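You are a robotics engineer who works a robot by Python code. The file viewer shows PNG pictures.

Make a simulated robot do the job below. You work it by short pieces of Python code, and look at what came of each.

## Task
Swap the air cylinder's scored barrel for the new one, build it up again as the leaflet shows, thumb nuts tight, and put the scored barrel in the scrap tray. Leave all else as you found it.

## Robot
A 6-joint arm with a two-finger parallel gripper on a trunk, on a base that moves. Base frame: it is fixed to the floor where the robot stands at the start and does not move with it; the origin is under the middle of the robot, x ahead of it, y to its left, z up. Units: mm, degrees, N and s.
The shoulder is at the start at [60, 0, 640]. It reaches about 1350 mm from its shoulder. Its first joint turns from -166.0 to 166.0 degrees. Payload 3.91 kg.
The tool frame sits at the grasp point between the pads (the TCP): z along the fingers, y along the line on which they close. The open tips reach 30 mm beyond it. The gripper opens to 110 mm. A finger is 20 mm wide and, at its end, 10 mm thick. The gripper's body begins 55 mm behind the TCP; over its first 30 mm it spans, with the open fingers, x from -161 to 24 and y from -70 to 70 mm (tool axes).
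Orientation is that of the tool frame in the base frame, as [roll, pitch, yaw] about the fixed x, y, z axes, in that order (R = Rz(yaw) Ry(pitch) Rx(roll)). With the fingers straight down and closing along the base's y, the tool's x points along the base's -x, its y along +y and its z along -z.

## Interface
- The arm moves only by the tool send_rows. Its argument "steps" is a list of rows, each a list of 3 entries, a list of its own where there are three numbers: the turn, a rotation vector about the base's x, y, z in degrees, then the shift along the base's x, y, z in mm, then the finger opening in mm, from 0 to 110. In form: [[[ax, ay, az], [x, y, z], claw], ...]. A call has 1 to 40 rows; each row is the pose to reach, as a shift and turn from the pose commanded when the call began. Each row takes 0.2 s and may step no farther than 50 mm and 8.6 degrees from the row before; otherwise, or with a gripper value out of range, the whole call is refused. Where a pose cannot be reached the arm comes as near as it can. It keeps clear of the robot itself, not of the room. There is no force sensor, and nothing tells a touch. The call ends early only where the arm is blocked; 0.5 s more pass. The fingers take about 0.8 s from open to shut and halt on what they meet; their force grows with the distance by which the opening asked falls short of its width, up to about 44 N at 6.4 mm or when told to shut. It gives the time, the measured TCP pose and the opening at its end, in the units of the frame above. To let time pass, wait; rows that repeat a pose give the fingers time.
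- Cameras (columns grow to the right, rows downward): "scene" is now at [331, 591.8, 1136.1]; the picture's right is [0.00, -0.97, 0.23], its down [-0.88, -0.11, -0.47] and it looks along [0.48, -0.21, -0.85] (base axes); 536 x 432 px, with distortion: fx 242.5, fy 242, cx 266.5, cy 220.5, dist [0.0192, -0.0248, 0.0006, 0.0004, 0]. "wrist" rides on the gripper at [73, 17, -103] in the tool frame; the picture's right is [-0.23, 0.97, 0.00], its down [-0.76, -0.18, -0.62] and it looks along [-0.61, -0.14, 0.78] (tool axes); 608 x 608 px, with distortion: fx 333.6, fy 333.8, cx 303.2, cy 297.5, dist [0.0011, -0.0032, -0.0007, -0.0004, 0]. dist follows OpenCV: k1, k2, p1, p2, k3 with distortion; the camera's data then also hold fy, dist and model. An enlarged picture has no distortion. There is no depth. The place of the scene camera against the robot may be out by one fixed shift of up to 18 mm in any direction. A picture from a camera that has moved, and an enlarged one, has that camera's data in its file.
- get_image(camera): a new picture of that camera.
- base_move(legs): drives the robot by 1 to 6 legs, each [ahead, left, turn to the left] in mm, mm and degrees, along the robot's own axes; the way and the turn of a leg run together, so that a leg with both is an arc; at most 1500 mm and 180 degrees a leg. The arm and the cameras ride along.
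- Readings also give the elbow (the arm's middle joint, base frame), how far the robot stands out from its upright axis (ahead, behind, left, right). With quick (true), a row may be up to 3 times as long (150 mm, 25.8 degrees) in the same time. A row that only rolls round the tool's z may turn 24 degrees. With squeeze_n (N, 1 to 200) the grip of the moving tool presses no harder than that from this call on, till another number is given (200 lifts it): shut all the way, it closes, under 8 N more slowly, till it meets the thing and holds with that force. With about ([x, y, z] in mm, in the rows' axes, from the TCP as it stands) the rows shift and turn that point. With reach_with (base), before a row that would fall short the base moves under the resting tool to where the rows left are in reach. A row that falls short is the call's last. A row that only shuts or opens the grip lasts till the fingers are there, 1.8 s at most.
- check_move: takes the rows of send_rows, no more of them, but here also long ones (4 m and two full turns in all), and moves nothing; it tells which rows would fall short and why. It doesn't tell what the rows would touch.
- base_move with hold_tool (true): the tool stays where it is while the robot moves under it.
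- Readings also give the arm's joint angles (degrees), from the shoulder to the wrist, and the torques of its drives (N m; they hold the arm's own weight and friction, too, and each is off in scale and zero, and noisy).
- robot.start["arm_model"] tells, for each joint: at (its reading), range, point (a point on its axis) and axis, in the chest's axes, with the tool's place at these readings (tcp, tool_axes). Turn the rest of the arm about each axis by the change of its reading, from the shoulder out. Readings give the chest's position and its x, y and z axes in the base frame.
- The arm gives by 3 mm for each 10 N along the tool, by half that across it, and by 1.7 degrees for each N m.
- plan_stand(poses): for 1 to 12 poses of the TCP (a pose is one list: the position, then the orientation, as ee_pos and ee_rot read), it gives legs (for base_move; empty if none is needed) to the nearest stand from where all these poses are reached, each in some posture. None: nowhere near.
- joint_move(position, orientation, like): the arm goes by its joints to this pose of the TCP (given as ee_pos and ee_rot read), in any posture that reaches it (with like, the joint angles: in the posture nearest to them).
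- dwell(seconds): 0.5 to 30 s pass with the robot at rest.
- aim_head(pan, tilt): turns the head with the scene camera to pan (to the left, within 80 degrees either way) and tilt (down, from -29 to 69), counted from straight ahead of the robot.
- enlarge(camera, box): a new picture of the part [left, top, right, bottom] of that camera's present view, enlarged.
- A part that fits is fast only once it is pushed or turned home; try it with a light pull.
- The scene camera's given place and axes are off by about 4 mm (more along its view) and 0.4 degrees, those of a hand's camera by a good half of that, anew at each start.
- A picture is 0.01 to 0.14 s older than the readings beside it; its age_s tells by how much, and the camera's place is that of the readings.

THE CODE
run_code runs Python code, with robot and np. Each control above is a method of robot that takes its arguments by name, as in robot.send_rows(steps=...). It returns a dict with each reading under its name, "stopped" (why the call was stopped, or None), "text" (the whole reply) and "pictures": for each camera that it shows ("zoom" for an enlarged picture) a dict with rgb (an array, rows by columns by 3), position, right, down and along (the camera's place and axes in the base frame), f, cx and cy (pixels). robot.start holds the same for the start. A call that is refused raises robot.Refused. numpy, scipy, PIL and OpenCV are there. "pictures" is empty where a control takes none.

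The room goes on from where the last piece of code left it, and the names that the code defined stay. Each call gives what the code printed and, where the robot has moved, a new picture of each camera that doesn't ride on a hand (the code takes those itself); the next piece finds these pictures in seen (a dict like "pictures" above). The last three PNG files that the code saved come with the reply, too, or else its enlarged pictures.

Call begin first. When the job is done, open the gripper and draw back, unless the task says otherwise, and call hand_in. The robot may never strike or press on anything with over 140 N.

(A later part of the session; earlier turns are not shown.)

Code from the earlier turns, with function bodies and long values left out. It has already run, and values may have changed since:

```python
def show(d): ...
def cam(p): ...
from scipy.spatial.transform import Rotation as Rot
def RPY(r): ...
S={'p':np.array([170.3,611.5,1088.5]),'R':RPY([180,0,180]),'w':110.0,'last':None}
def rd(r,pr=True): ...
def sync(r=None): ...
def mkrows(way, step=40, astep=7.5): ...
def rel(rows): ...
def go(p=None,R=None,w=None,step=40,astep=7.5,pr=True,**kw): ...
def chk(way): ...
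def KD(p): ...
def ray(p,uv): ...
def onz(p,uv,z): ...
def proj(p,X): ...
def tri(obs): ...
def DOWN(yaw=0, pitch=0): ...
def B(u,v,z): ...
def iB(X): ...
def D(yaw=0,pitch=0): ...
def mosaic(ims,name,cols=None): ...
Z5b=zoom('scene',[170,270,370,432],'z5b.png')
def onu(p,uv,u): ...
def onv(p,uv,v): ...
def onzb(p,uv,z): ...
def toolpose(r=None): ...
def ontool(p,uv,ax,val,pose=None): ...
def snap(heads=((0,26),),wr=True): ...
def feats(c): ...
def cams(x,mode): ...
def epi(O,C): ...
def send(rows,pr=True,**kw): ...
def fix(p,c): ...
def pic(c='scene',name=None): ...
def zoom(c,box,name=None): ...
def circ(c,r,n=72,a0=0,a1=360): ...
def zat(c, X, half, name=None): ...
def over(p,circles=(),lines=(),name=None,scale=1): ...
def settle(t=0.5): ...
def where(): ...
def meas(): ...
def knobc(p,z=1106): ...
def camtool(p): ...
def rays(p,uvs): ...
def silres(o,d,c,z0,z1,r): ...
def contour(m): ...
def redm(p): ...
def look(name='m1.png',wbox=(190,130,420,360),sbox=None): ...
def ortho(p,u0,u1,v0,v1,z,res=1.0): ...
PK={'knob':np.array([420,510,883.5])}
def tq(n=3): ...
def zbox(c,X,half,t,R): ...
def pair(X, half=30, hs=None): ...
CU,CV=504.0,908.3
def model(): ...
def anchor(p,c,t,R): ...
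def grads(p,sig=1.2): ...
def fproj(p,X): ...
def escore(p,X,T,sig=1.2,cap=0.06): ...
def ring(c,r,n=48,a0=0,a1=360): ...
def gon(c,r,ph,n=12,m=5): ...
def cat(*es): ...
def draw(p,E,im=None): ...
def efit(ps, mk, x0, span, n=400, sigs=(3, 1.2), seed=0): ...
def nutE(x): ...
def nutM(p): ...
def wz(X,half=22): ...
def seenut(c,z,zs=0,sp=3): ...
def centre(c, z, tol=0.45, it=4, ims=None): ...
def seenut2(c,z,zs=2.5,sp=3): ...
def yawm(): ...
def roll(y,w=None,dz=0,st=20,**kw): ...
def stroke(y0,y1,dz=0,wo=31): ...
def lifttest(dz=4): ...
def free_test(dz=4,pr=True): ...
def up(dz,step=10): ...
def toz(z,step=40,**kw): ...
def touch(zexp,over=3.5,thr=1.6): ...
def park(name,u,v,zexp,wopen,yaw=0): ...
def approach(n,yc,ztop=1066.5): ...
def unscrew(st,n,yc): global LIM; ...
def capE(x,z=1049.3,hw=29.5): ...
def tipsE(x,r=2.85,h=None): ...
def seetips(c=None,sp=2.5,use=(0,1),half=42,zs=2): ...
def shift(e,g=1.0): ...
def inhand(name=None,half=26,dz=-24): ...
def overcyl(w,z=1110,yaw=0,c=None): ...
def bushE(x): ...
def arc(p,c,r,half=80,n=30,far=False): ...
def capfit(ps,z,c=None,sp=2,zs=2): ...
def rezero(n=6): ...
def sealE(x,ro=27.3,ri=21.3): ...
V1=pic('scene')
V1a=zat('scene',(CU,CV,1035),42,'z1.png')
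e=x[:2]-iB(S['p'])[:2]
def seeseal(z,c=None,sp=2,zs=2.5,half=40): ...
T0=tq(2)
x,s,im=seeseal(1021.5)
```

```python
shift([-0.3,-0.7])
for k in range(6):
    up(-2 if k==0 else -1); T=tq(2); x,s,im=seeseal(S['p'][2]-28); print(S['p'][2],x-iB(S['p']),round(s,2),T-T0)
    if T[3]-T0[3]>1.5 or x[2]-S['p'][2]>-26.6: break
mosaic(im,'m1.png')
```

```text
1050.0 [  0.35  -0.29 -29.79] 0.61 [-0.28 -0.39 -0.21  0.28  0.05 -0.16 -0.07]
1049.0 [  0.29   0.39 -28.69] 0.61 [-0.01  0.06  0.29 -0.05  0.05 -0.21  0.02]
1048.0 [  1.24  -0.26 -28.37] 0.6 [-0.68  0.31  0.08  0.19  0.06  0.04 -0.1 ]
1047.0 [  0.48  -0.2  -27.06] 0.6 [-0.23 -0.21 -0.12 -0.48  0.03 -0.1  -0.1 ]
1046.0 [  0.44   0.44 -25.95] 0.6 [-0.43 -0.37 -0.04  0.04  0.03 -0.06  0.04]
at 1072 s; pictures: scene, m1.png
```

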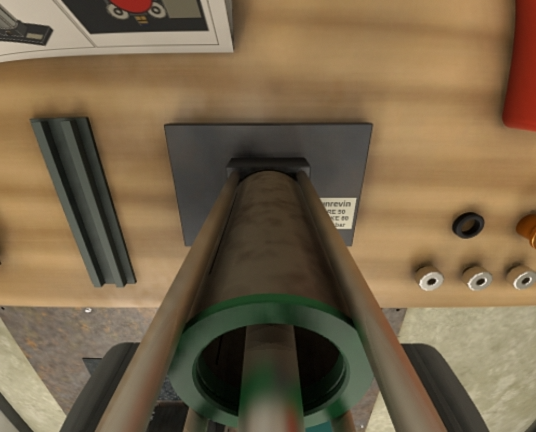

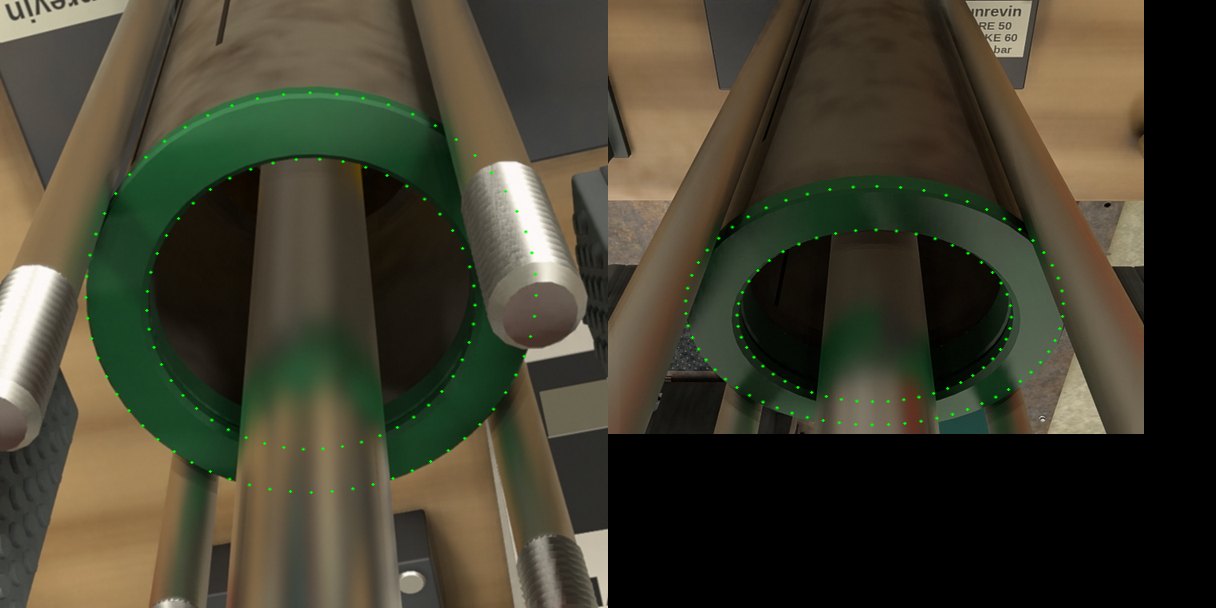

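```python
go(w=0,pr=False,squeeze_n=20); settle(); where(); T0=tq(2)
x,s,im=seeseal(S['p'][2]-26); print(x-iB(S['p']),s)
for dz in (2,3,4):
    up(dz,2); T=tq(2); print(S['p'][2],meas(),T-T0,S['last']['width'])
    if T[3]-T0[3]<-7: break
x,s,im2=seeseal(S['p'][2]-26); print(x-iB(S['p']),s); mosaic(im+im2,'m1.png',2)
```

```text
at [ 504.38  907.97 1046.7 ] ang [0.  0.3 0.4] cmd [ 506.67  907.56 1046.  ] w 56.7 t 1073.2
[  0.29  -0.06 -25.78] 0.5895741324622928
1048.0 [ 504.4   909.11 1049.3 ] [ 0.97  0.03  0.53  0.    0.05 -0.02  0.02] 56.7
1051.0 [ 504.33  908.16 1053.2 ] [ 0.49  0.2   0.55 -0.54 -0.19 -0.07  0.06] 56.7
1055.0 [ 503.41  907.73 1054.5 ] [ 0.51 -0.33  1.07 -0.61 -0.24 -0.15  0.04] 56.7
[  0.28   0.03 -25.79] 0.5937704046201262
at 1080 s; pictures: scene, m1.png
```

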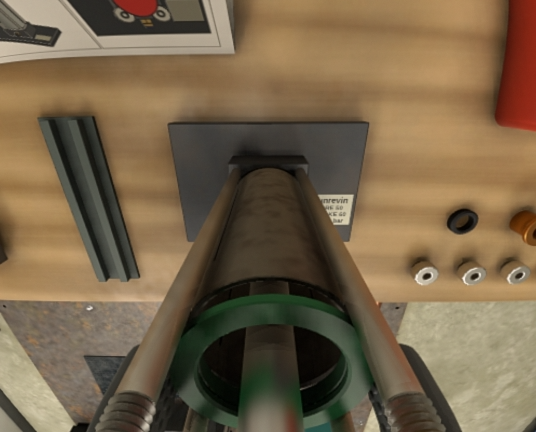

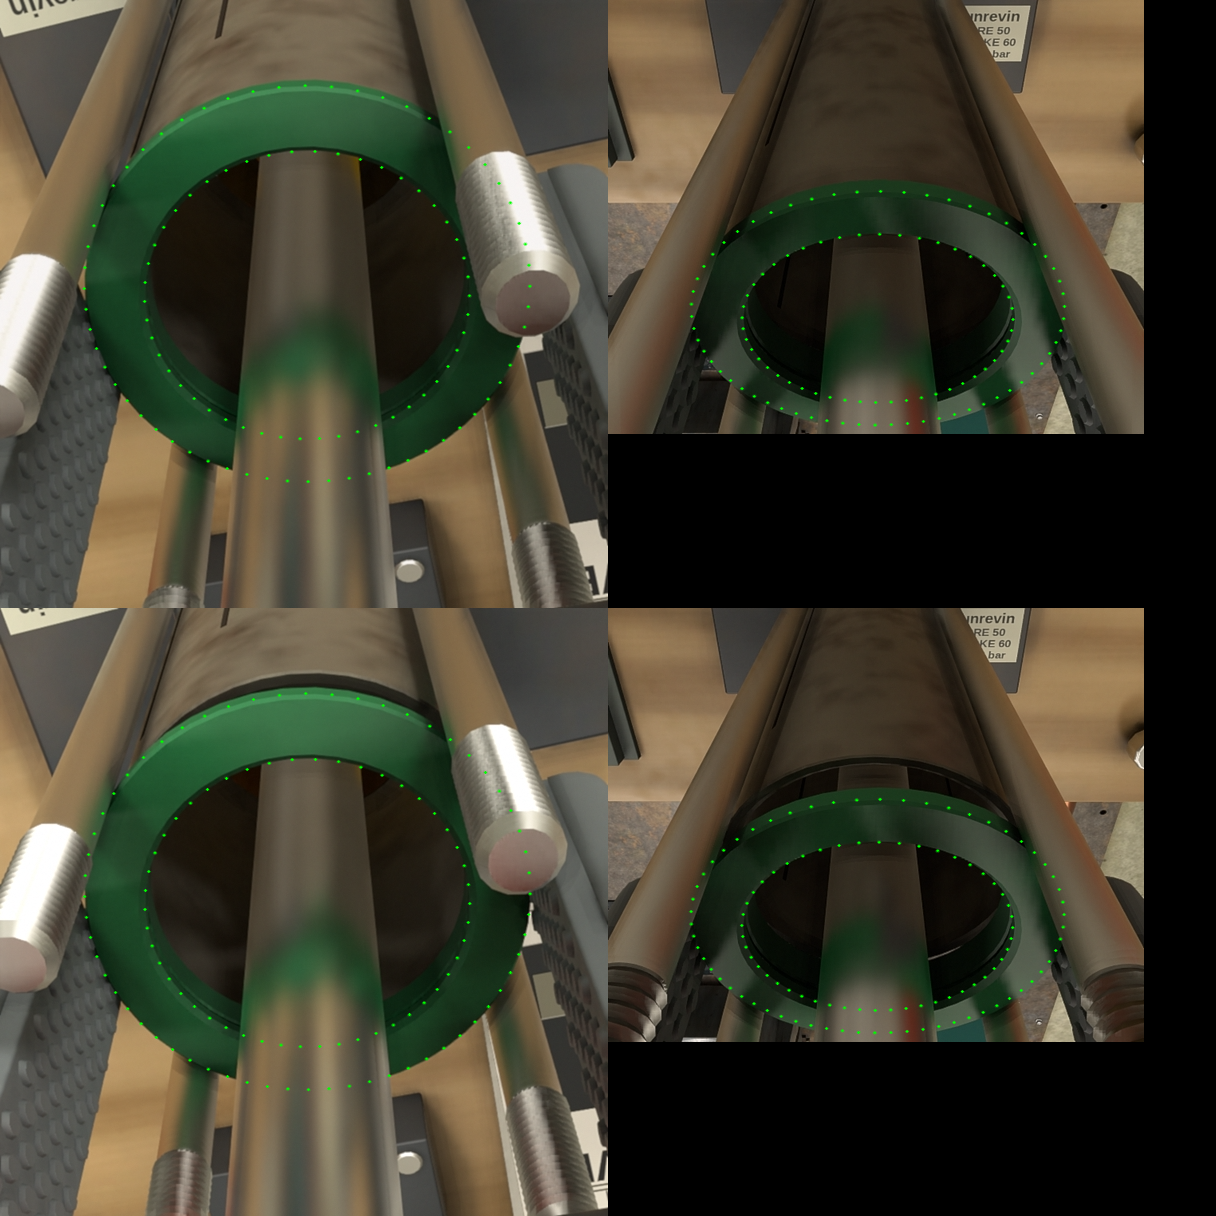

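```python
def both(zs=-25.8,half=50):
    c=iB(S['p']); ps=pair((c[0],c[1],c[2]-15),half,half+8)
    xs,s1=efit(ps,lambda x:sealE(x,28.7,21.0),[c[0]+.3,c[1],c[2]+zs],[1,1,1.5],n=400)
    xt,s2=efit(ps,lambda x:tipsE(x,3.0),[c[0],c[1],1069.3,.5],[2,2,2,.5],n=1500)
    print(round(c[2],1),'seal',xs-c,round(s1,2),'tips-seal',xt[:2]-xs[:2],round(xt[2],1),round(s2,2))
    return xs,xt,[draw(p,cat(sealE(xs,28.7,21.0),tipsE(xt,3.0))) for p in ps]
for z in (1064,1072,1080,1088,1096,1106):
    toz(z,3); T=tq(1); print(T-T0); xs,xt,im=both()
    e=xt[:2]-xs[:2]
    if abs(xs[2]-S['p'][2]+25.8)>1 or T[3]-T0[3]<-5: print('check'); break
    if 0.6<np.linalg.norm(e)<2 and z>1070: shift(e,0.6)
mosaic(im,'m1.png')
```

```text
[ 0.56  0.01  0.17 -0.14 -0.02 -0.15 -0.04]
1064.0 seal [ -0.11   0.04 -25.81] 0.68 tips-seal [0.23 0.28] 1070.0 0.38
[ 0.67 -0.22 -0.45 -1.34 -0.32 -0.27 -0.  ]
1072.0 seal [  0.26   0.07 -26.56] 0.64 tips-seal [0.69 0.67] 1068.9 0.43
[ 1.13 -0.06  0.64  0.14 -0.27 -0.06 -0.03]
1080.0 seal [  1.15   0.04 -24.74] 0.5 tips-seal [-1.4   0.36] 1069.7 0.59
check
at 1085 s; pictures: scene, m1.png
```

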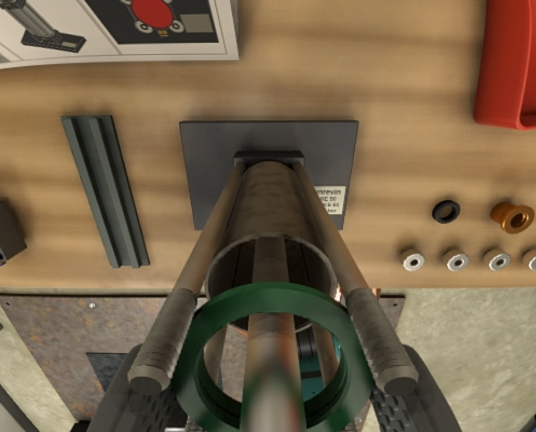

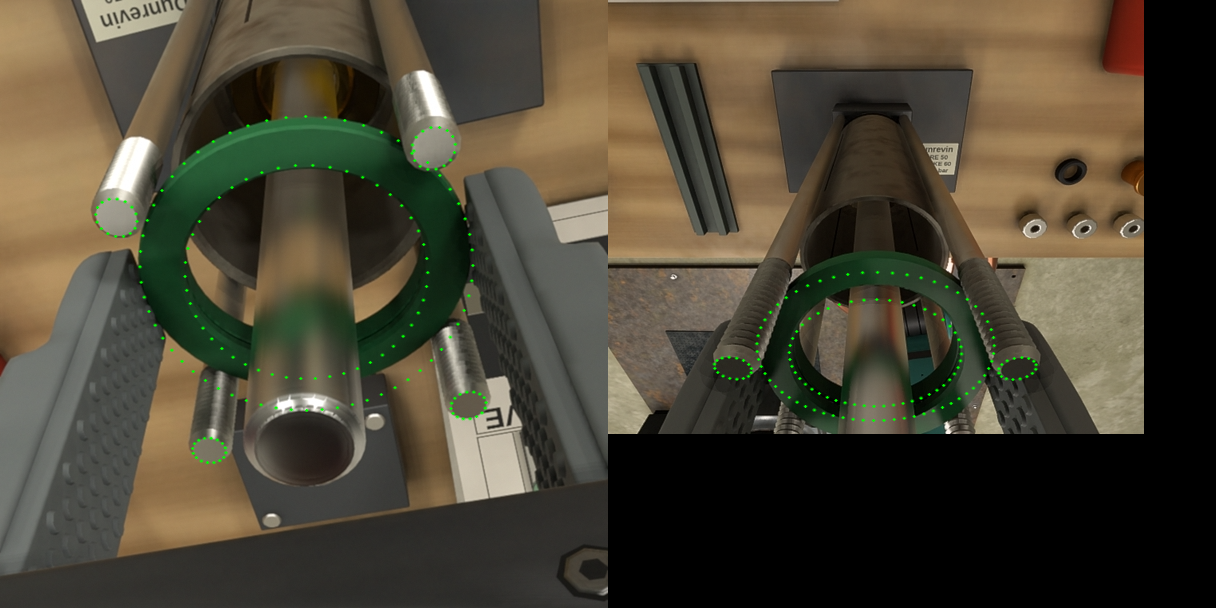

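```python
def tiltE(E,c,ay,ax=0):
    R=Rot.from_euler('yx',[ay,ax],degrees=True); return R.apply(E[0]-c)+c,R.apply(E[1])
def sealT(x): return tiltE(sealE(x,28.7,21.0),np.array(x[:3]),x[3])
def both(tilt=10,half=50,ts=12):
    c=iB(S['p']); ps=pair((c[0],c[1],c[2]-20),half,half+8)
    xs,s1=efit(ps,sealT,[c[0]+.3,c[1],c[2]-26,tilt],[2,1,2.5,ts],n=2000)
    xt,s2=efit(ps,lambda x:tipsE(x,3.0),[c[0],c[1],1069.3,.5],[2,2,2,.5],n=1500)
    print(round(c[2],1),'seal',xs-np.r_[c,0],round(s1,2),'tips-seal',xt[:2]-xs[:2],round(xt[2],1),round(s2,2))
    return xs,xt,[draw(p,cat(sealT(xs),tipsE(xt,3.0))) for p in ps]
xs,xt,im=both(); ims=im
for z in (1086,1093,1101,1110):
    e=xt[:2]-xs[:2]
    if 0.5<np.linalg.norm(e)<2: shift(e,0.6)
    toz(z,2); settle(); xs,xt,im=both(xs[3])
    if abs(xs[2]-S['p'][2]+26)>2 or abs(xs[3])>28: print('check'); break
mosaic(ims+im,'m1.png',2)
```

```text
1080.0 seal [  0.24   0.03 -25.54  10.79] 0.65 tips-seal [-0.48  0.39] 1069.7 0.59
1086.0 seal [  0.28  -0.01 -25.58  10.93] 0.68 tips-seal [ 0.04 -0.13] 1069.9 0.61
1093.0 seal [  0.31  -0.11 -25.63  10.85] 0.66 tips-seal [-0.73 -0.12] 1069.8 0.89
1101.0 seal [  0.35  -0.05 -25.65  10.8 ] 0.68 tips-seal [-0.16  0.18] 1069.6 0.75
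1110.0 seal [  0.22   0.08 -25.37  11.02] 0.73 tips-seal [ 0.21 -0.51] 1069.9 0.74
at 1094 s; pictures: scene, m1.png
```

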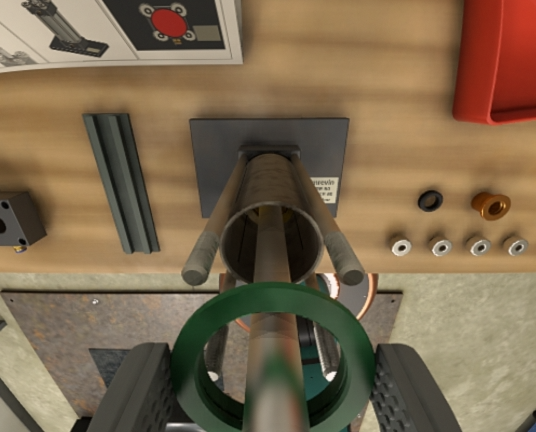

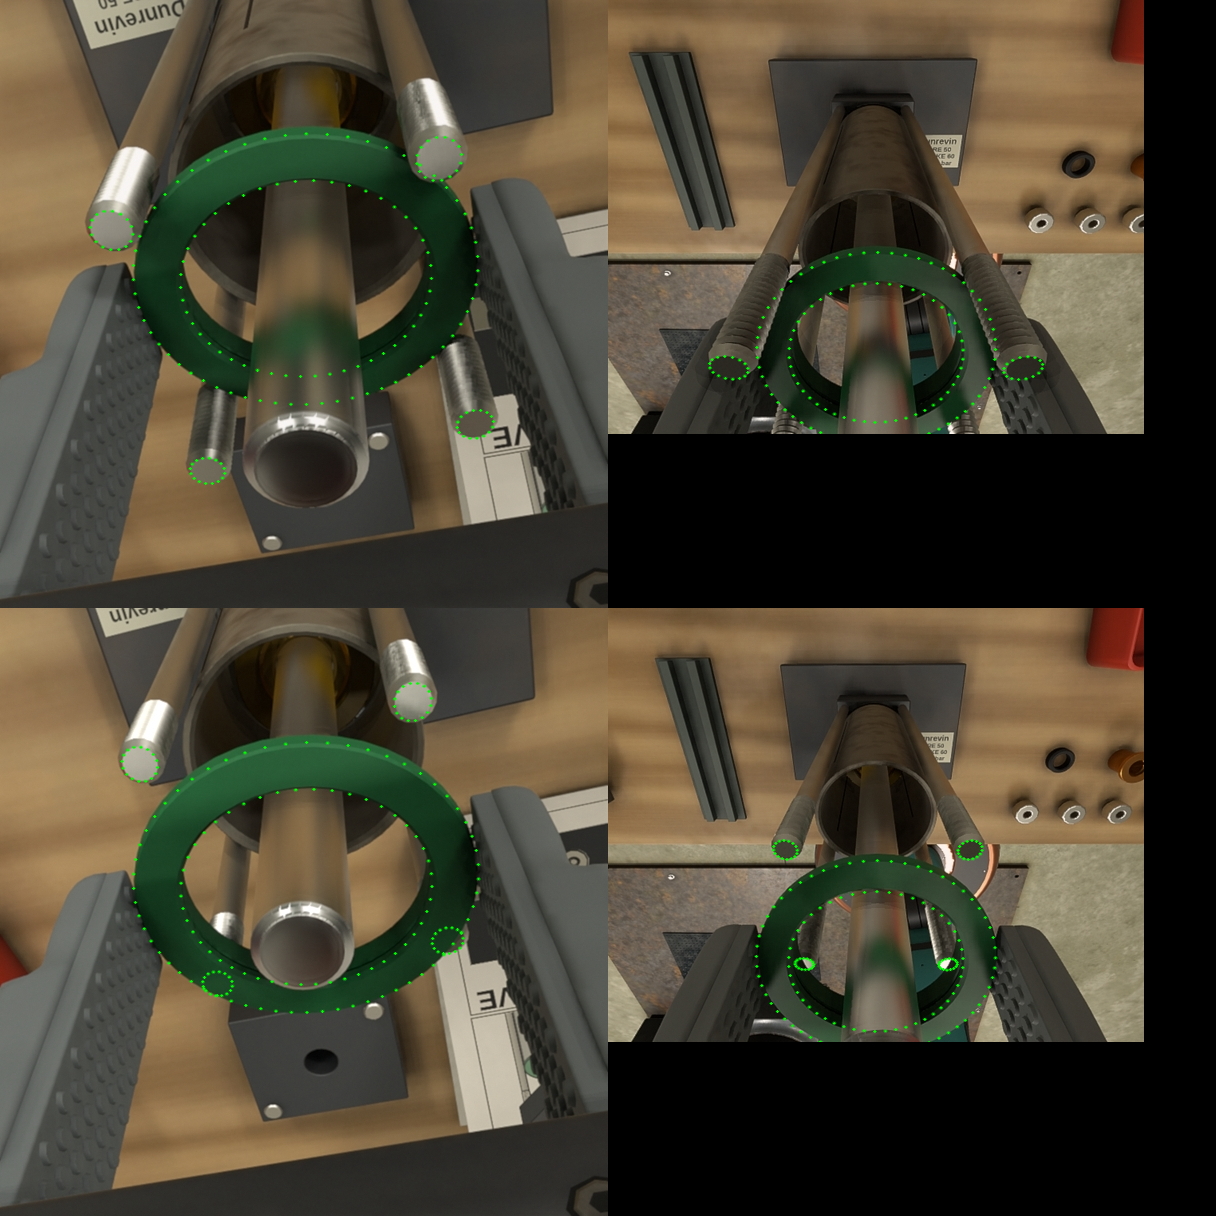

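```python
toz(1160,6); go(B(490,570,1160),D(0),step=16,pr=False); toz(920,16); toz(894,5); settle()
def sealhand(tilt=5,ts=12):
    c=iB(S['p']); ps=pair((c[0],c[1],c[2]-26),40,42)
    xs,s1=efit(ps,sealT,[c[0]+.3,c[1],c[2]-26,tilt],[2,1.5,3,ts],n=2000); print(round(c[2],1),'seal',xs-np.r_[c,0],round(s1,2))
    return xs,[draw(p,sealT(xs)) for p in ps]
xs,im=sealhand(); T0=tq(2); z=888
while z>878:
    toz(z,3); T=tq(2); xs,im2=sealhand(xs[3],6); print(T[3]-T0[3],meas())
    if T[3]-T0[3]>1.5: break
    z-=1.5
mosaic(im+im2,'m1.png',2)
```

```text
894.0 seal [  0.48  -0.01 -25.83  10.84] 0.74
888.0 seal [  0.47   0.02 -25.84  10.83] 0.75
-0.38000000000000256 [487.37 569.56 889.4 ]
886.5 seal [  0.49  -0.01 -25.84  10.61] 0.75
1.3249999999999957 [488.06 568.91 887.  ]
885.0 seal [  0.4    0.05 -25.83   9.04] 0.75
0.5499999999999972 [489.5  570.92 886.6 ]
883.5 seal [  0.32   0.01 -25.76   4.13] 0.78
1.2849999999999966 [488.15 570.58 885.5 ]
882.0 seal [  0.32   0.03 -25.76   3.99] 0.78
0.7949999999999982 [488.22 570.7  885.5 ]
880.5 seal [  0.2    0.03 -25.7    0.37] 0.79
1.639999999999997 [487.47 569.58 883.6 ]
at 1118 s; pictures: scene, m1.png
```

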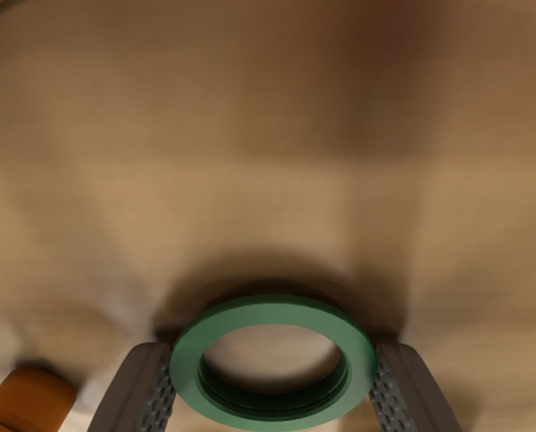

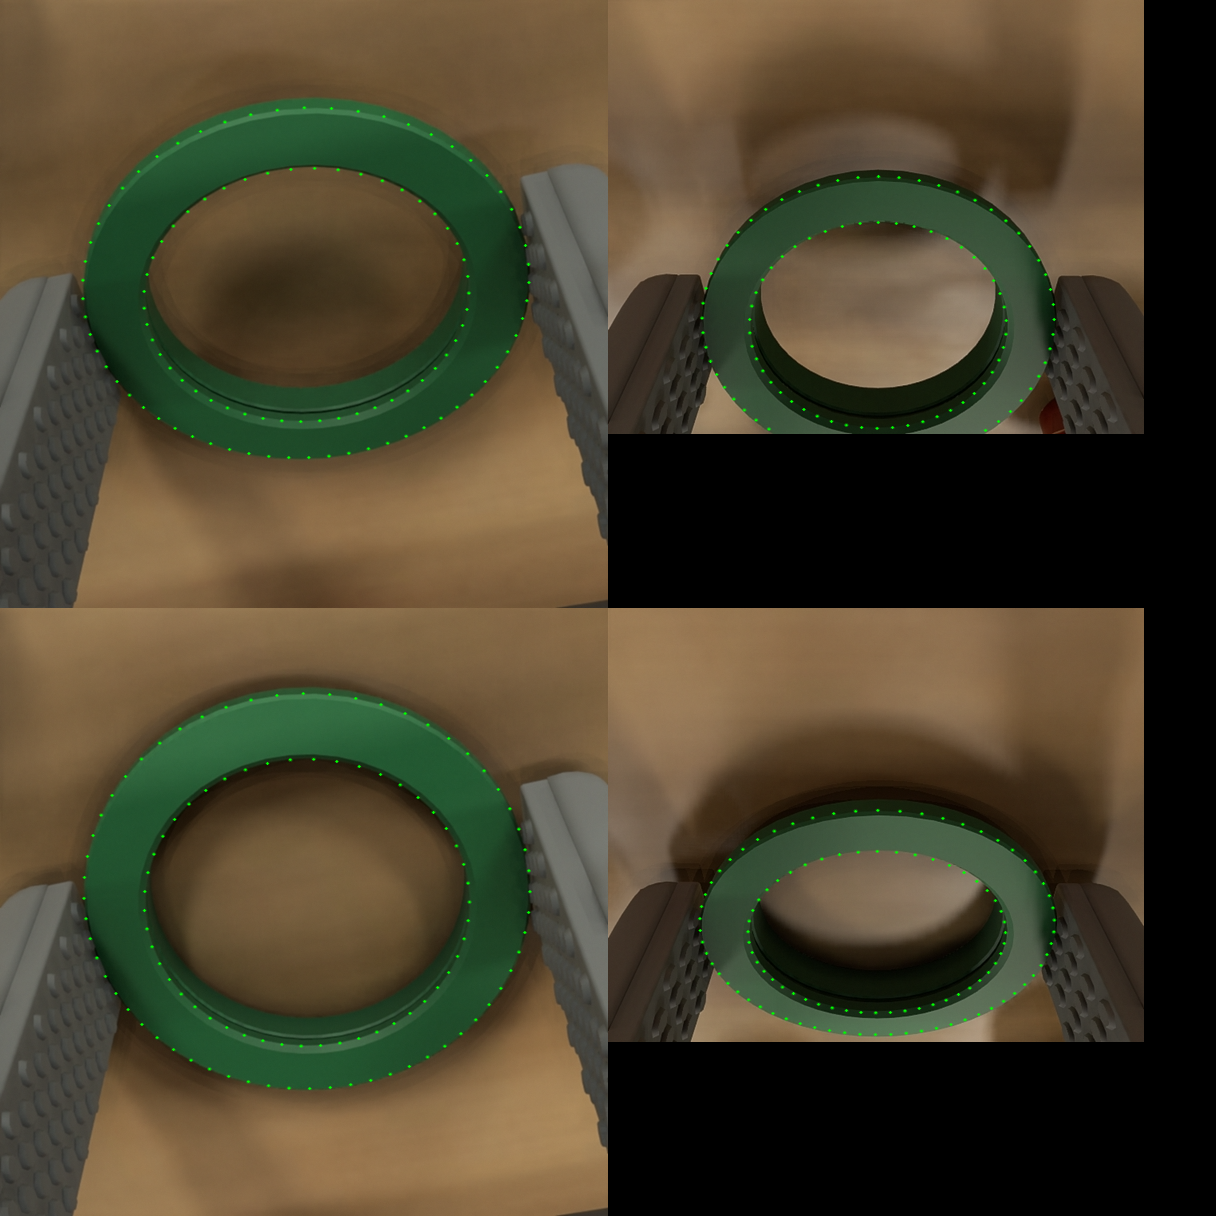

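```python
go(w=61,pr=False); go(w=68,pr=False); PK['seal']=np.array([488.3,570,883.2]); up(40,12); toz(1060); rezero(6)
go(B(560,420,1060),D(0),pr=False); settle(1); where()
ps=pair((572,425,960),55,55); mosaic([p['rgb'] for p in ps]+[pic('wrist')['rgb']],'m1.png')
```

```text
rezero [-2.05 -0.48  0.15]
at [ 559.    423.47 1058.8 ] ang [ 0.1  0.  -0.1] cmd [ 560.  420. 1060.] w 68.2 t 1133.8
at 1134 s; pictures: scene, m1.png
```

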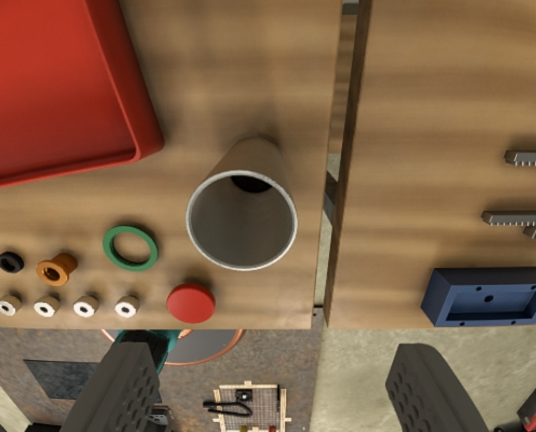

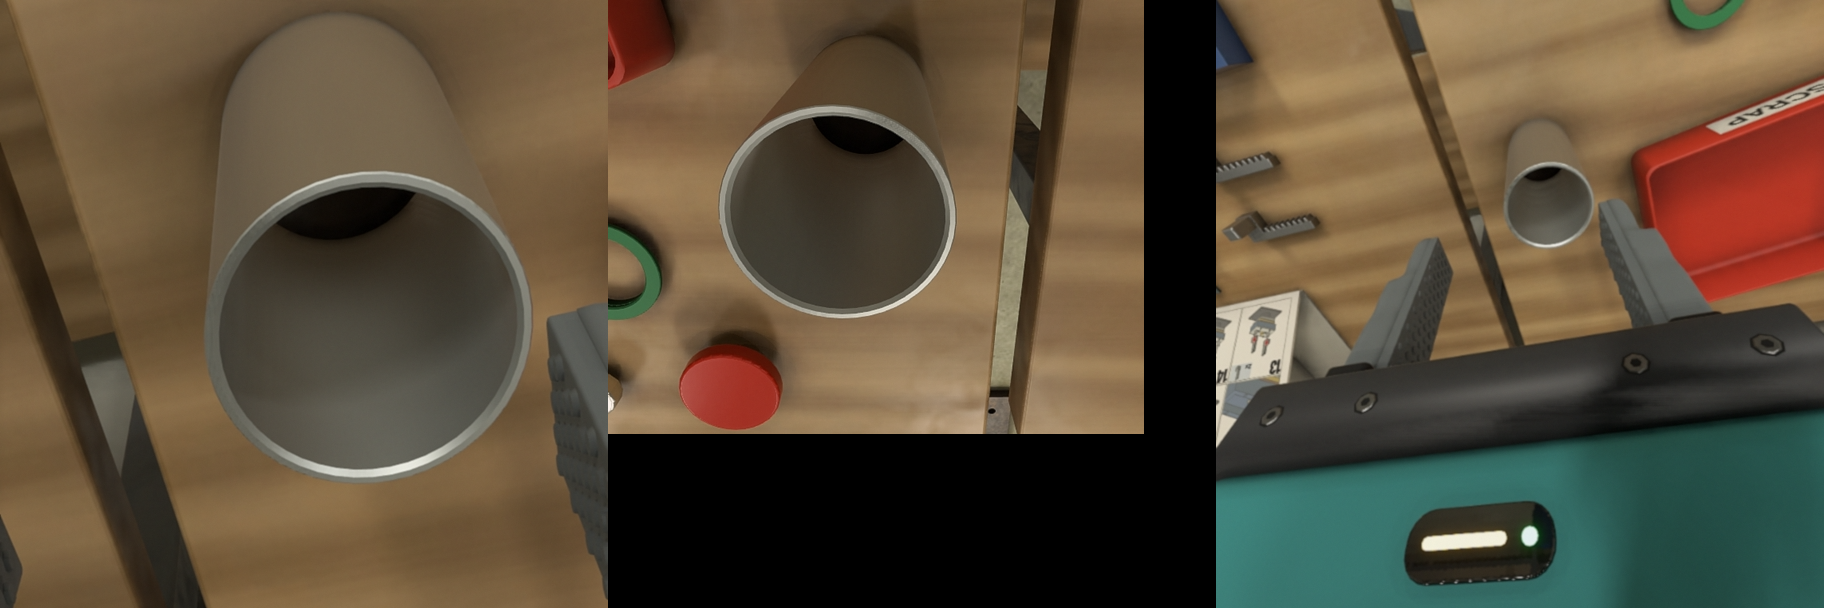

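```python
X,e=tri([(ps[0],(368,327)),(ps[1],(230,211))]); X=iB(X); print(X,e)
def rimE(x,ro=27.6,ri=25.2): return cat(ring(x[:3],ro,60),ring((x[0],x[1],x[2]-0.8),ri,48))
xb,s=efit(ps,lambda x:rimE(x,x[3],x[4]),[*X,27.6,25.2],[2,2,3,1,1],n=3000); print(xb,s); NB=xb[:3].copy()
ims=[draw(p,rimE(xb,xb[3],xb[4])) for p in ps]
toz(1200); go(B(CU,CV,1200),D(0.5),pr=False); toz(1130,20); settle(); 
x,s,im=seetips(half=40); print(x,s); ps=pair((CU,CV,1019),40,40)
xo,s=efit(ps,lambda x:rimE(x,x[3],x[4]),[x[0],x[1],1019,27.6,25.2],[1,1,2,1,1],n=3000); print(xo,s)
ims+=[draw(p,rimE(xo,xo[3],xo[4])) for p in ps]; mosaic(ims,'m1.png',2)
toz(1170); robot.aim_head(pan=0,tilt=0)
chk([(B(490,CV,1170),D(0.5,25)),(B(490,CV,1025),D(0.5,25)),(B(490,CV,1245),D(0.5,25)),(B(420,1330,1245),D(0.5,25)),(B(420,1330,970),D(0.5,25)),(B(560,430,1245),D(0.5,25)),(B(560,430,970),D(0.5,25))]);
```

```text
[576.15 434.63 964.66] [0.2, 0.2]
[576.   434.22 970.11  27.43  25.06] 0.8859891245751944
[ 504.3   906.93 1070.11    0.56] 0.8571981150769455
[ 504.02  906.44 1018.75   27.41   24.99] 0.6584145737546352
every row is in reach
at 1143 s; pictures: scene, m1.png
```

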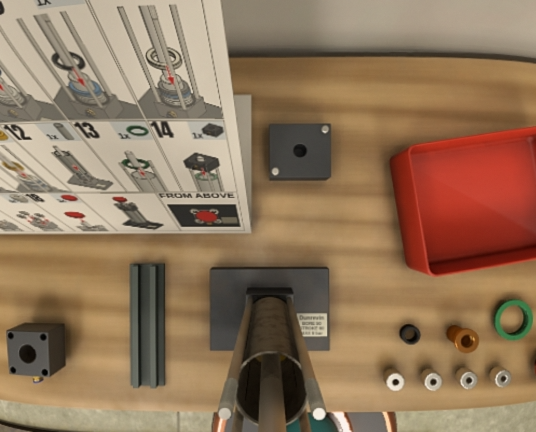

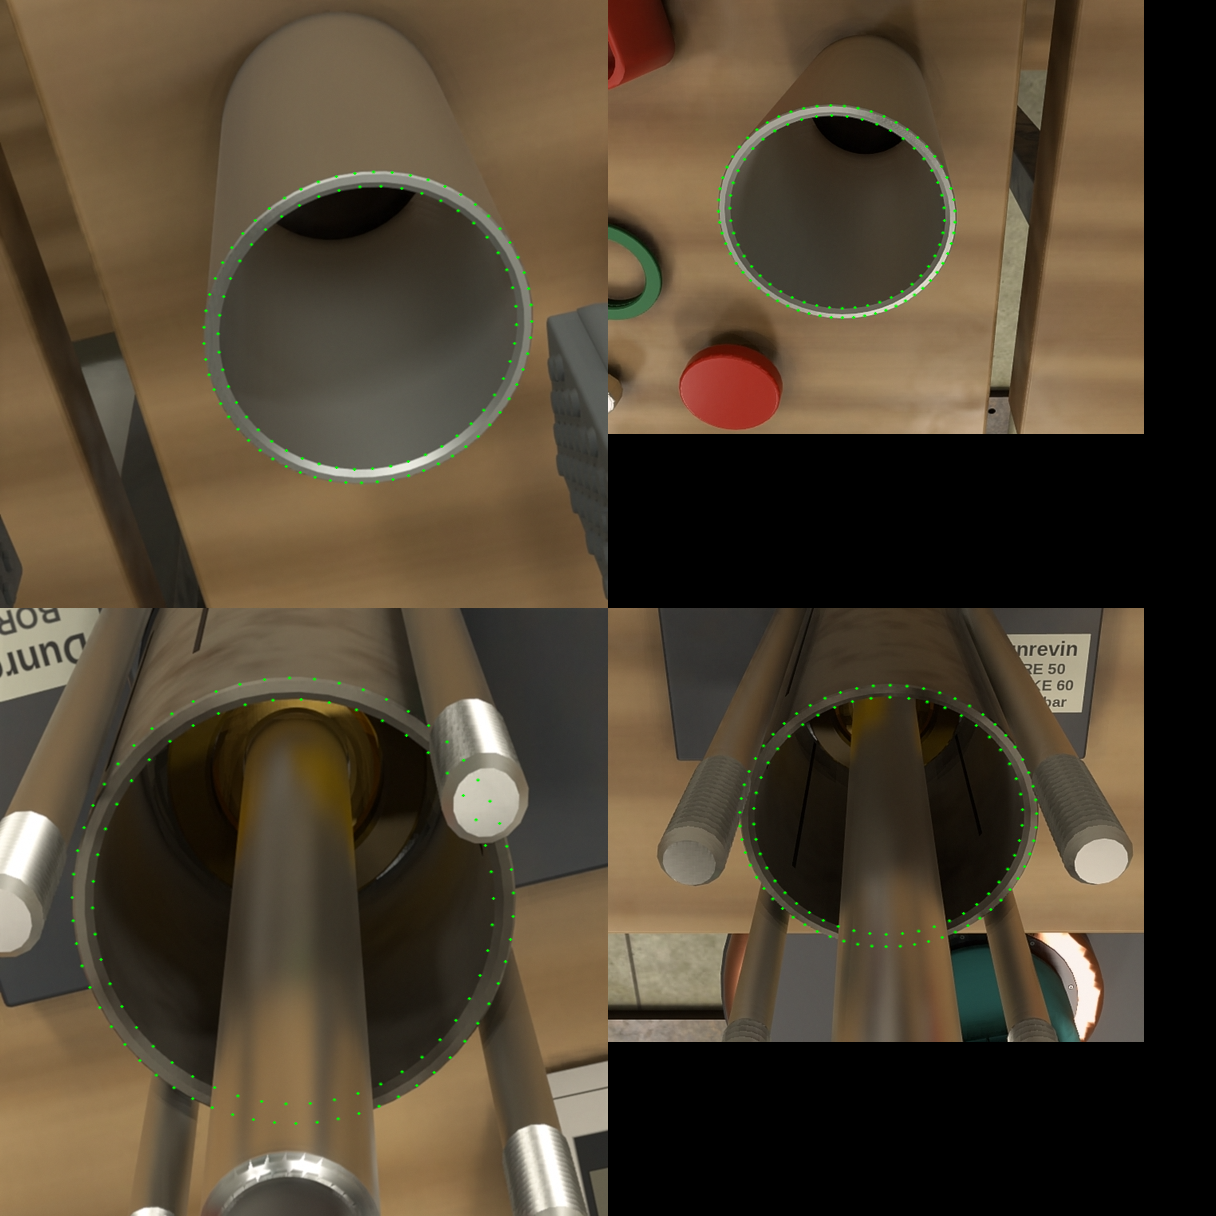

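```python
robot.aim_head(pan=0,tilt=26)
go(B(CU,CV-0.8,1130),D(0.5),w=66,pr=False); toz(1065,10); settle()
def seerim(z,c=None,sp=2,zs=2.5,half=40):
    c=iB(S['p'])[:2] if c is None else c
    ps=pair((c[0],c[1],z),half,half); x,s=efit(ps,lambda x:rimE(x,27.42,25.0),[c[0],c[1],z],[sp,sp,zs],n=1500)
    return x,s,[draw(p,rimE(x,27.42,25.0)) for p in ps]
x,s,im=seerim(1019); e=x-iB(S['p']); print(e,s); shift(e,0.6); toz(1050,4); T0=tq(3)
for k in range(14):
    up(-1); T=tq(2); x,s,im=seerim(1019); print(round(S['p'][2],1),x-iB(S['p']),round(s,2),T-T0)
    if T[3]-T0[3]>2.2: break
mosaic(im,'m1.png')
```

```text
[  0.83   1.16 -47.87] 0.6337577462496624
1049.0 [  0.63  -1.38 -31.44] 0.64 [ 0.04  0.27  0.67  0.19 -0.01 -0.01 -0.04]
1048.0 [ -0.47  -1.77 -30.14] 0.63 [-0.39 -0.71 -0.24  0.18 -0.1  -0.07 -0.  ]
1047.0 [ -0.52  -1.68 -29.1 ] 0.63 [-0.7  -0.49  0.38 -0.34 -0.1  -0.12 -0.06]
1046.0 [  0.18  -1.53 -27.98] 0.65 [-0.28 -0.28  0.15  0.07 -0.16 -0.07  0.04]
1045.0 [  0.12  -0.93 -27.36] 0.65 [-0.07  0.95  0.29  1.26 -0.13  0.02  0.02]
1044.0 [  0.14  -0.41 -27.39] 0.66 [ 0.11  1.77  0.06  2.07 -0.19  0.08  0.07]
1043.0 [  0.15  -0.78 -27.29] 0.64 [-0.5   4.68  0.63  4.25 -0.15  0.08  0.05]
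at 1163 s; pictures: scene, m1.png
```

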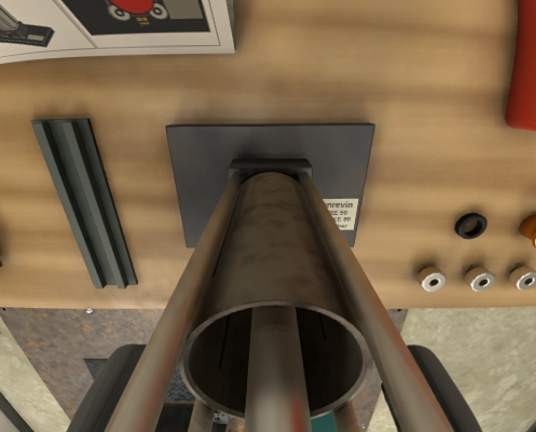

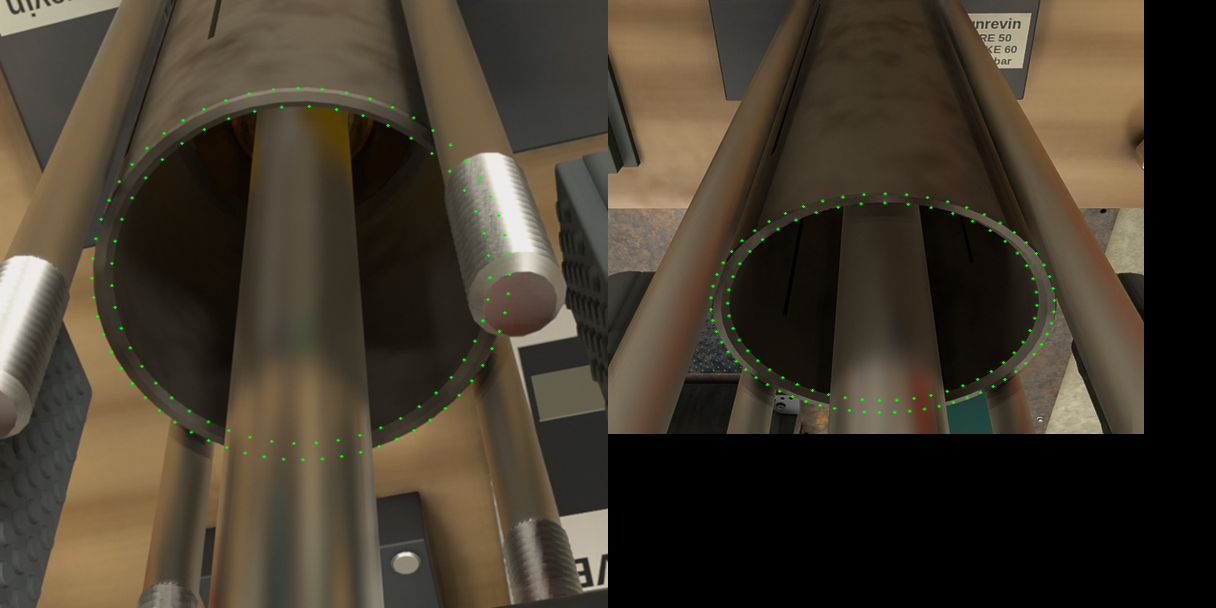

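```python
toz(1150,10); robot.aim_head(pan=0,tilt=-29)
AL=28
go(B(CU-12.1,CV-0.8,1150),D(0.5,AL),w=68,pr=False); rezero(6); toz(1085,10); settle(); where()
def wrim(z=1019,c=None,sp=2.5,zs=2.5,half=55,zc=None):
    c=(CU,CV) if c is None else c
    a=wz((c[0],c[1],zc or z+15),half); x,s=efit([a],lambda x:rimE(x,27.42,25.0),[c[0],c[1],z],[sp,sp,zs],n=2000); return x,s,a
x,s,a=wrim(zc=1045); print('rim',x,s)
xt,s=efit([a],lambda x:tipsE(x,3.0),[CU,CV,1069.8,.5],[3,3,2.5,.5],n=3000); print('tips',xt,s)
mosaic([draw(a,cat(rimE(x,27.42,25),tipsE(xt,3.0))),pic('wrist')['rgb']],'m1.png')
```

```text
rezero [0.21 0.31 0.55]
at [ 491.21  908.25 1085.3 ] ang [ -0.2 -27.7   0.7] cmd [ 492.11  907.81 1085.  ] w 67.9 t 1178.9
rim [ 505.02  907.48 1017.65] 0.6231025583661689
tips [ 504.73  908.01 1069.24    0.54] 0.7492524345866451
at 1179 s; pictures: scene, m1.png
```

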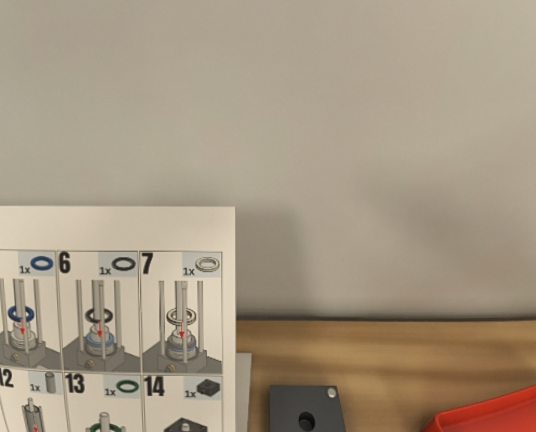

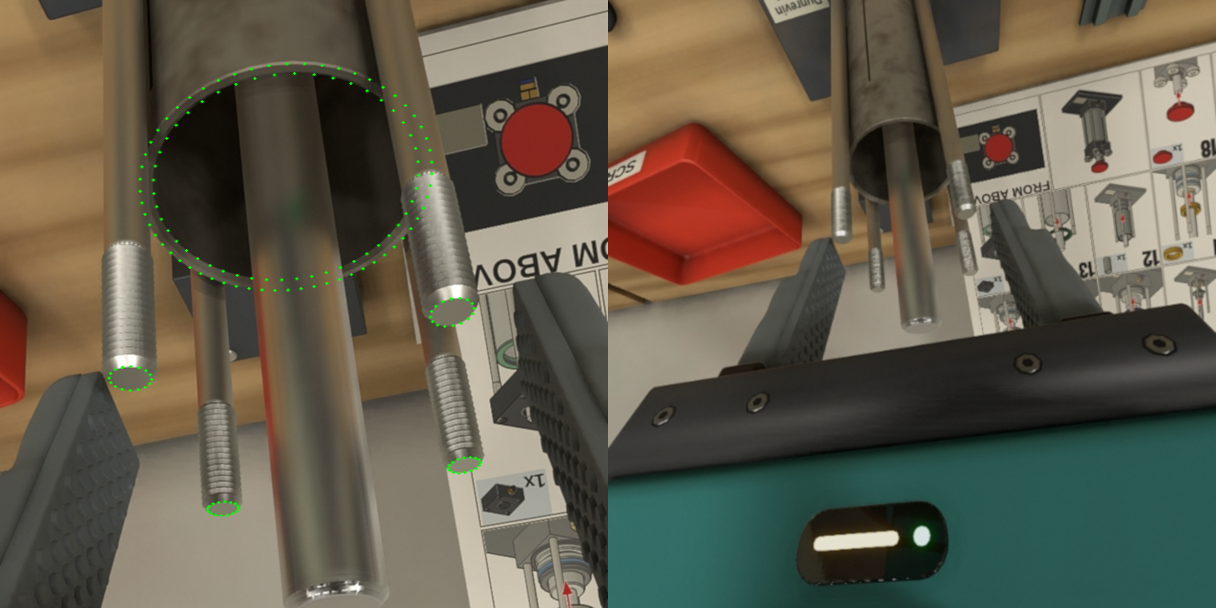

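```python
shift([0.5,0]); T0=tq(3)
for z in (1070,1058,1050,1044,1038,1032,1026):
    toz(z,4); T=tq(2); print(z,meas(),T-T0)
    if T[3]-T0[3]>2 or abs(T[5]-T0[5])>0.8: print('contact?'); break
x,s,a=wrim(zc=1015,half=45); print('rim',x-iB(S['p']),s)
mosaic([draw(a,rimE(x,27.42,25)),pic('wrist')['rgb']],'m1.png')
```

```text
1070 [ 492.12  910.34 1071.  ] [ 0.66 -0.89 -0.41  0.    0.01  0.07 -0.04]
1058 [ 493.88  907.07 1059.2 ] [ 0.37 -0.11  0.    0.03  0.05  0.04  0.08]
1050 [ 492.11  907.96 1052.1 ] [-0.34  0.46  0.72  0.72  0.09  0.06  0.01]
1044 [ 492.76  909.88 1046.  ] [-0.04 -0.14 -0.28  0.08  0.02  0.06  0.09]
1038 [ 493.44  907.58 1038.2 ] [ 0.62  0.12  0.28  0.3  -0.04  0.07  0.06]
1032 [ 492.59  907.67 1032.5 ] [ 0.9  -0.41  0.04  0.8  -0.09 -0.11  0.1 ]
1026 [ 492.45  907.84 1032.1 ] [-0.15  6.11  0.71  9.64  0.32  1.27  0.1 ]
contact?
rim [  7.98   2.08 -10.33] 0.4721664258490484
at 1195 s; pictures: scene, m1.png
```

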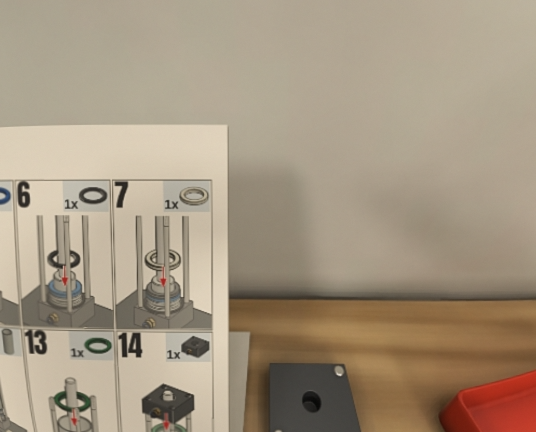

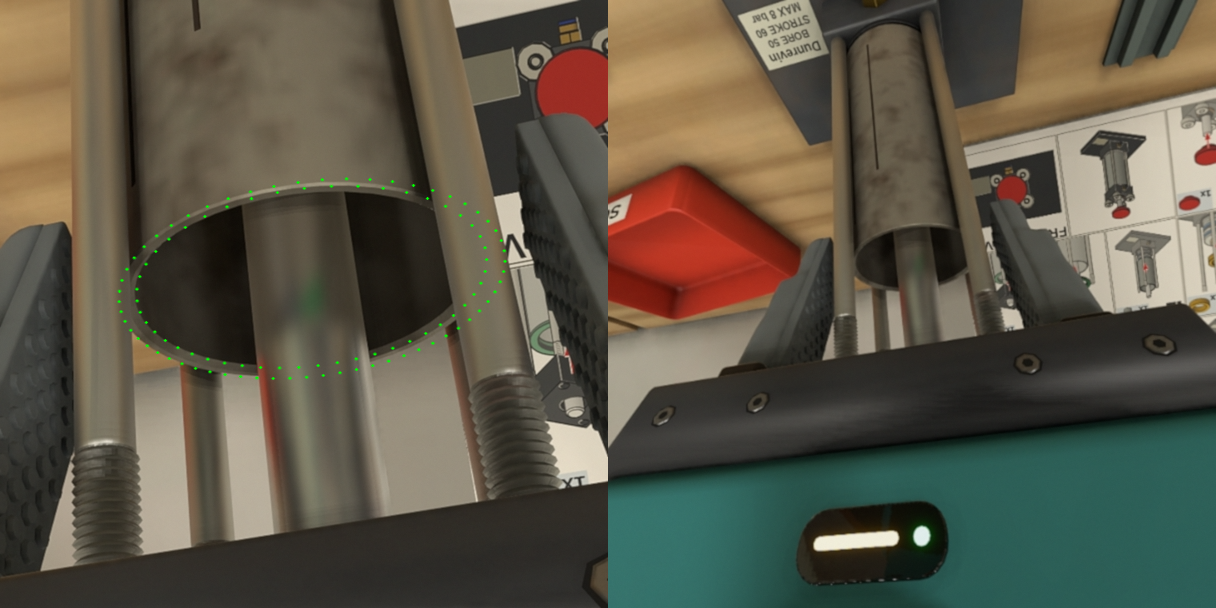

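```python
toz(1034,4); T=tq(2); print(meas(),T-T0)
x,s,a=wrim(zc=1015,half=45); e=x-iB(S['p']); print('rim',e,s)
if abs(e[1])>0.5: shift([0,e[1]],0.7)
T0=tq(3)
go(w=0,pr=False,squeeze_n=12); T=tq(3); where(); print(T-T0)
x,s,a2=wrim(zc=1015,half=45); e=x-iB(S['p']); print('rim',e,s); RIM0=e
mosaic([draw(a2,rimE(x,27.42,25)),pic('wrist')['rgb']],'m1.png')
```

```text
[ 493.4   906.94 1034.8 ] [ 1.39  0.42  0.55 -0.16 -0.1   0.1   0.04]
rim [ 12.99   0.74 -15.33] 0.6137293227346369
at [ 492.81  907.62 1034.7 ] ang [ -0.3 -27.5   0.7] cmd [ 492.61  908.32 1034.  ] w 54.7 t 1202.6
[-1.23 -0.64  0.22 -0.66  0.08 -0.03  0.1 ]
rim [ 12.26  -0.02 -15.89] 0.5993915487396825
at 1203 s; pictures: scene, m1.png
```

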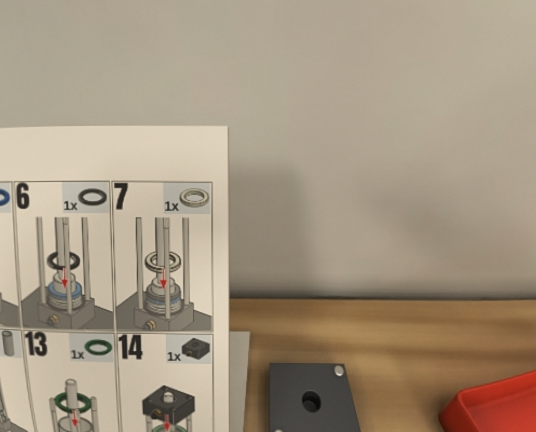

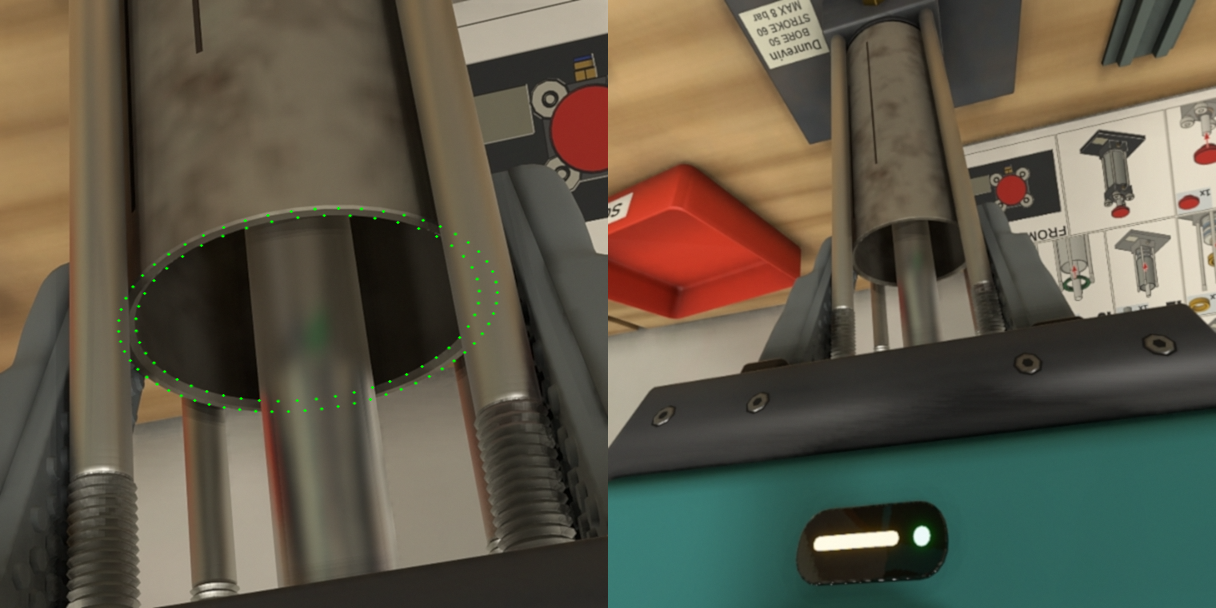

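```python
def rimhand(e0,half=45):
    c=iB(S['p'])+e0; x,s,a=wrim(z=c[2],c=c[:2],sp=2,zs=3,half=half,zc=c[2]-4); return x-iB(S['p']),s,draw(a,rimE(x,27.42,25))
ims=[]
for dz in (2,3,4,5,6):
    up(dz,2); T=tq(2); e,s,im=rimhand(RIM0); print(S['p'][2],meas(),T-T0,S['last']['width'],e,round(s,2))
    if T[3]-T0[3]<-7 or abs(e[2]-RIM0[2])>2: print('check'); break
mosaic([im,zoom('wrist',(180,0,380,200))['rgb']],'m1.png')
```

```text
1036.0 [ 493.35  907.55 1035.9 ] [ 0.67 -1.62  0.14 -2.05 -0.46 -0.02  0.03] 54.7 [ 12.19  -0.06 -15.83] 0.61
1039.0 [ 493.42  908.08 1037.5 ] [ 1.35 -2.46 -0.08 -1.78 -0.43 -0.1  -0.03] 54.7 [ 14.31  -1.12 -17.15] 0.52
1043.0 [ 492.08  908.47 1042.1 ] [ 0.31 -1.86  0.42 -1.68 -0.52 -0.03  0.06] 54.7 [ 11.53   0.04 -15.48] 0.61
1048.0 [ 492.06  907.33 1047.3 ] [ 0.32 -2.18 -0.93 -1.2  -0.21  0.1  -0.02] 54.7 [ 11.82  -0.03 -15.72] 0.63
1054.0 [ 492.35  908.64 1052.4 ] [-0.1  -1.7  -0.05 -1.71  0.18 -0.14 -0.08] 54.7 [ 11.58   0.14 -15.55] 0.68
at 1212 s; pictures: scene, m1.png
```

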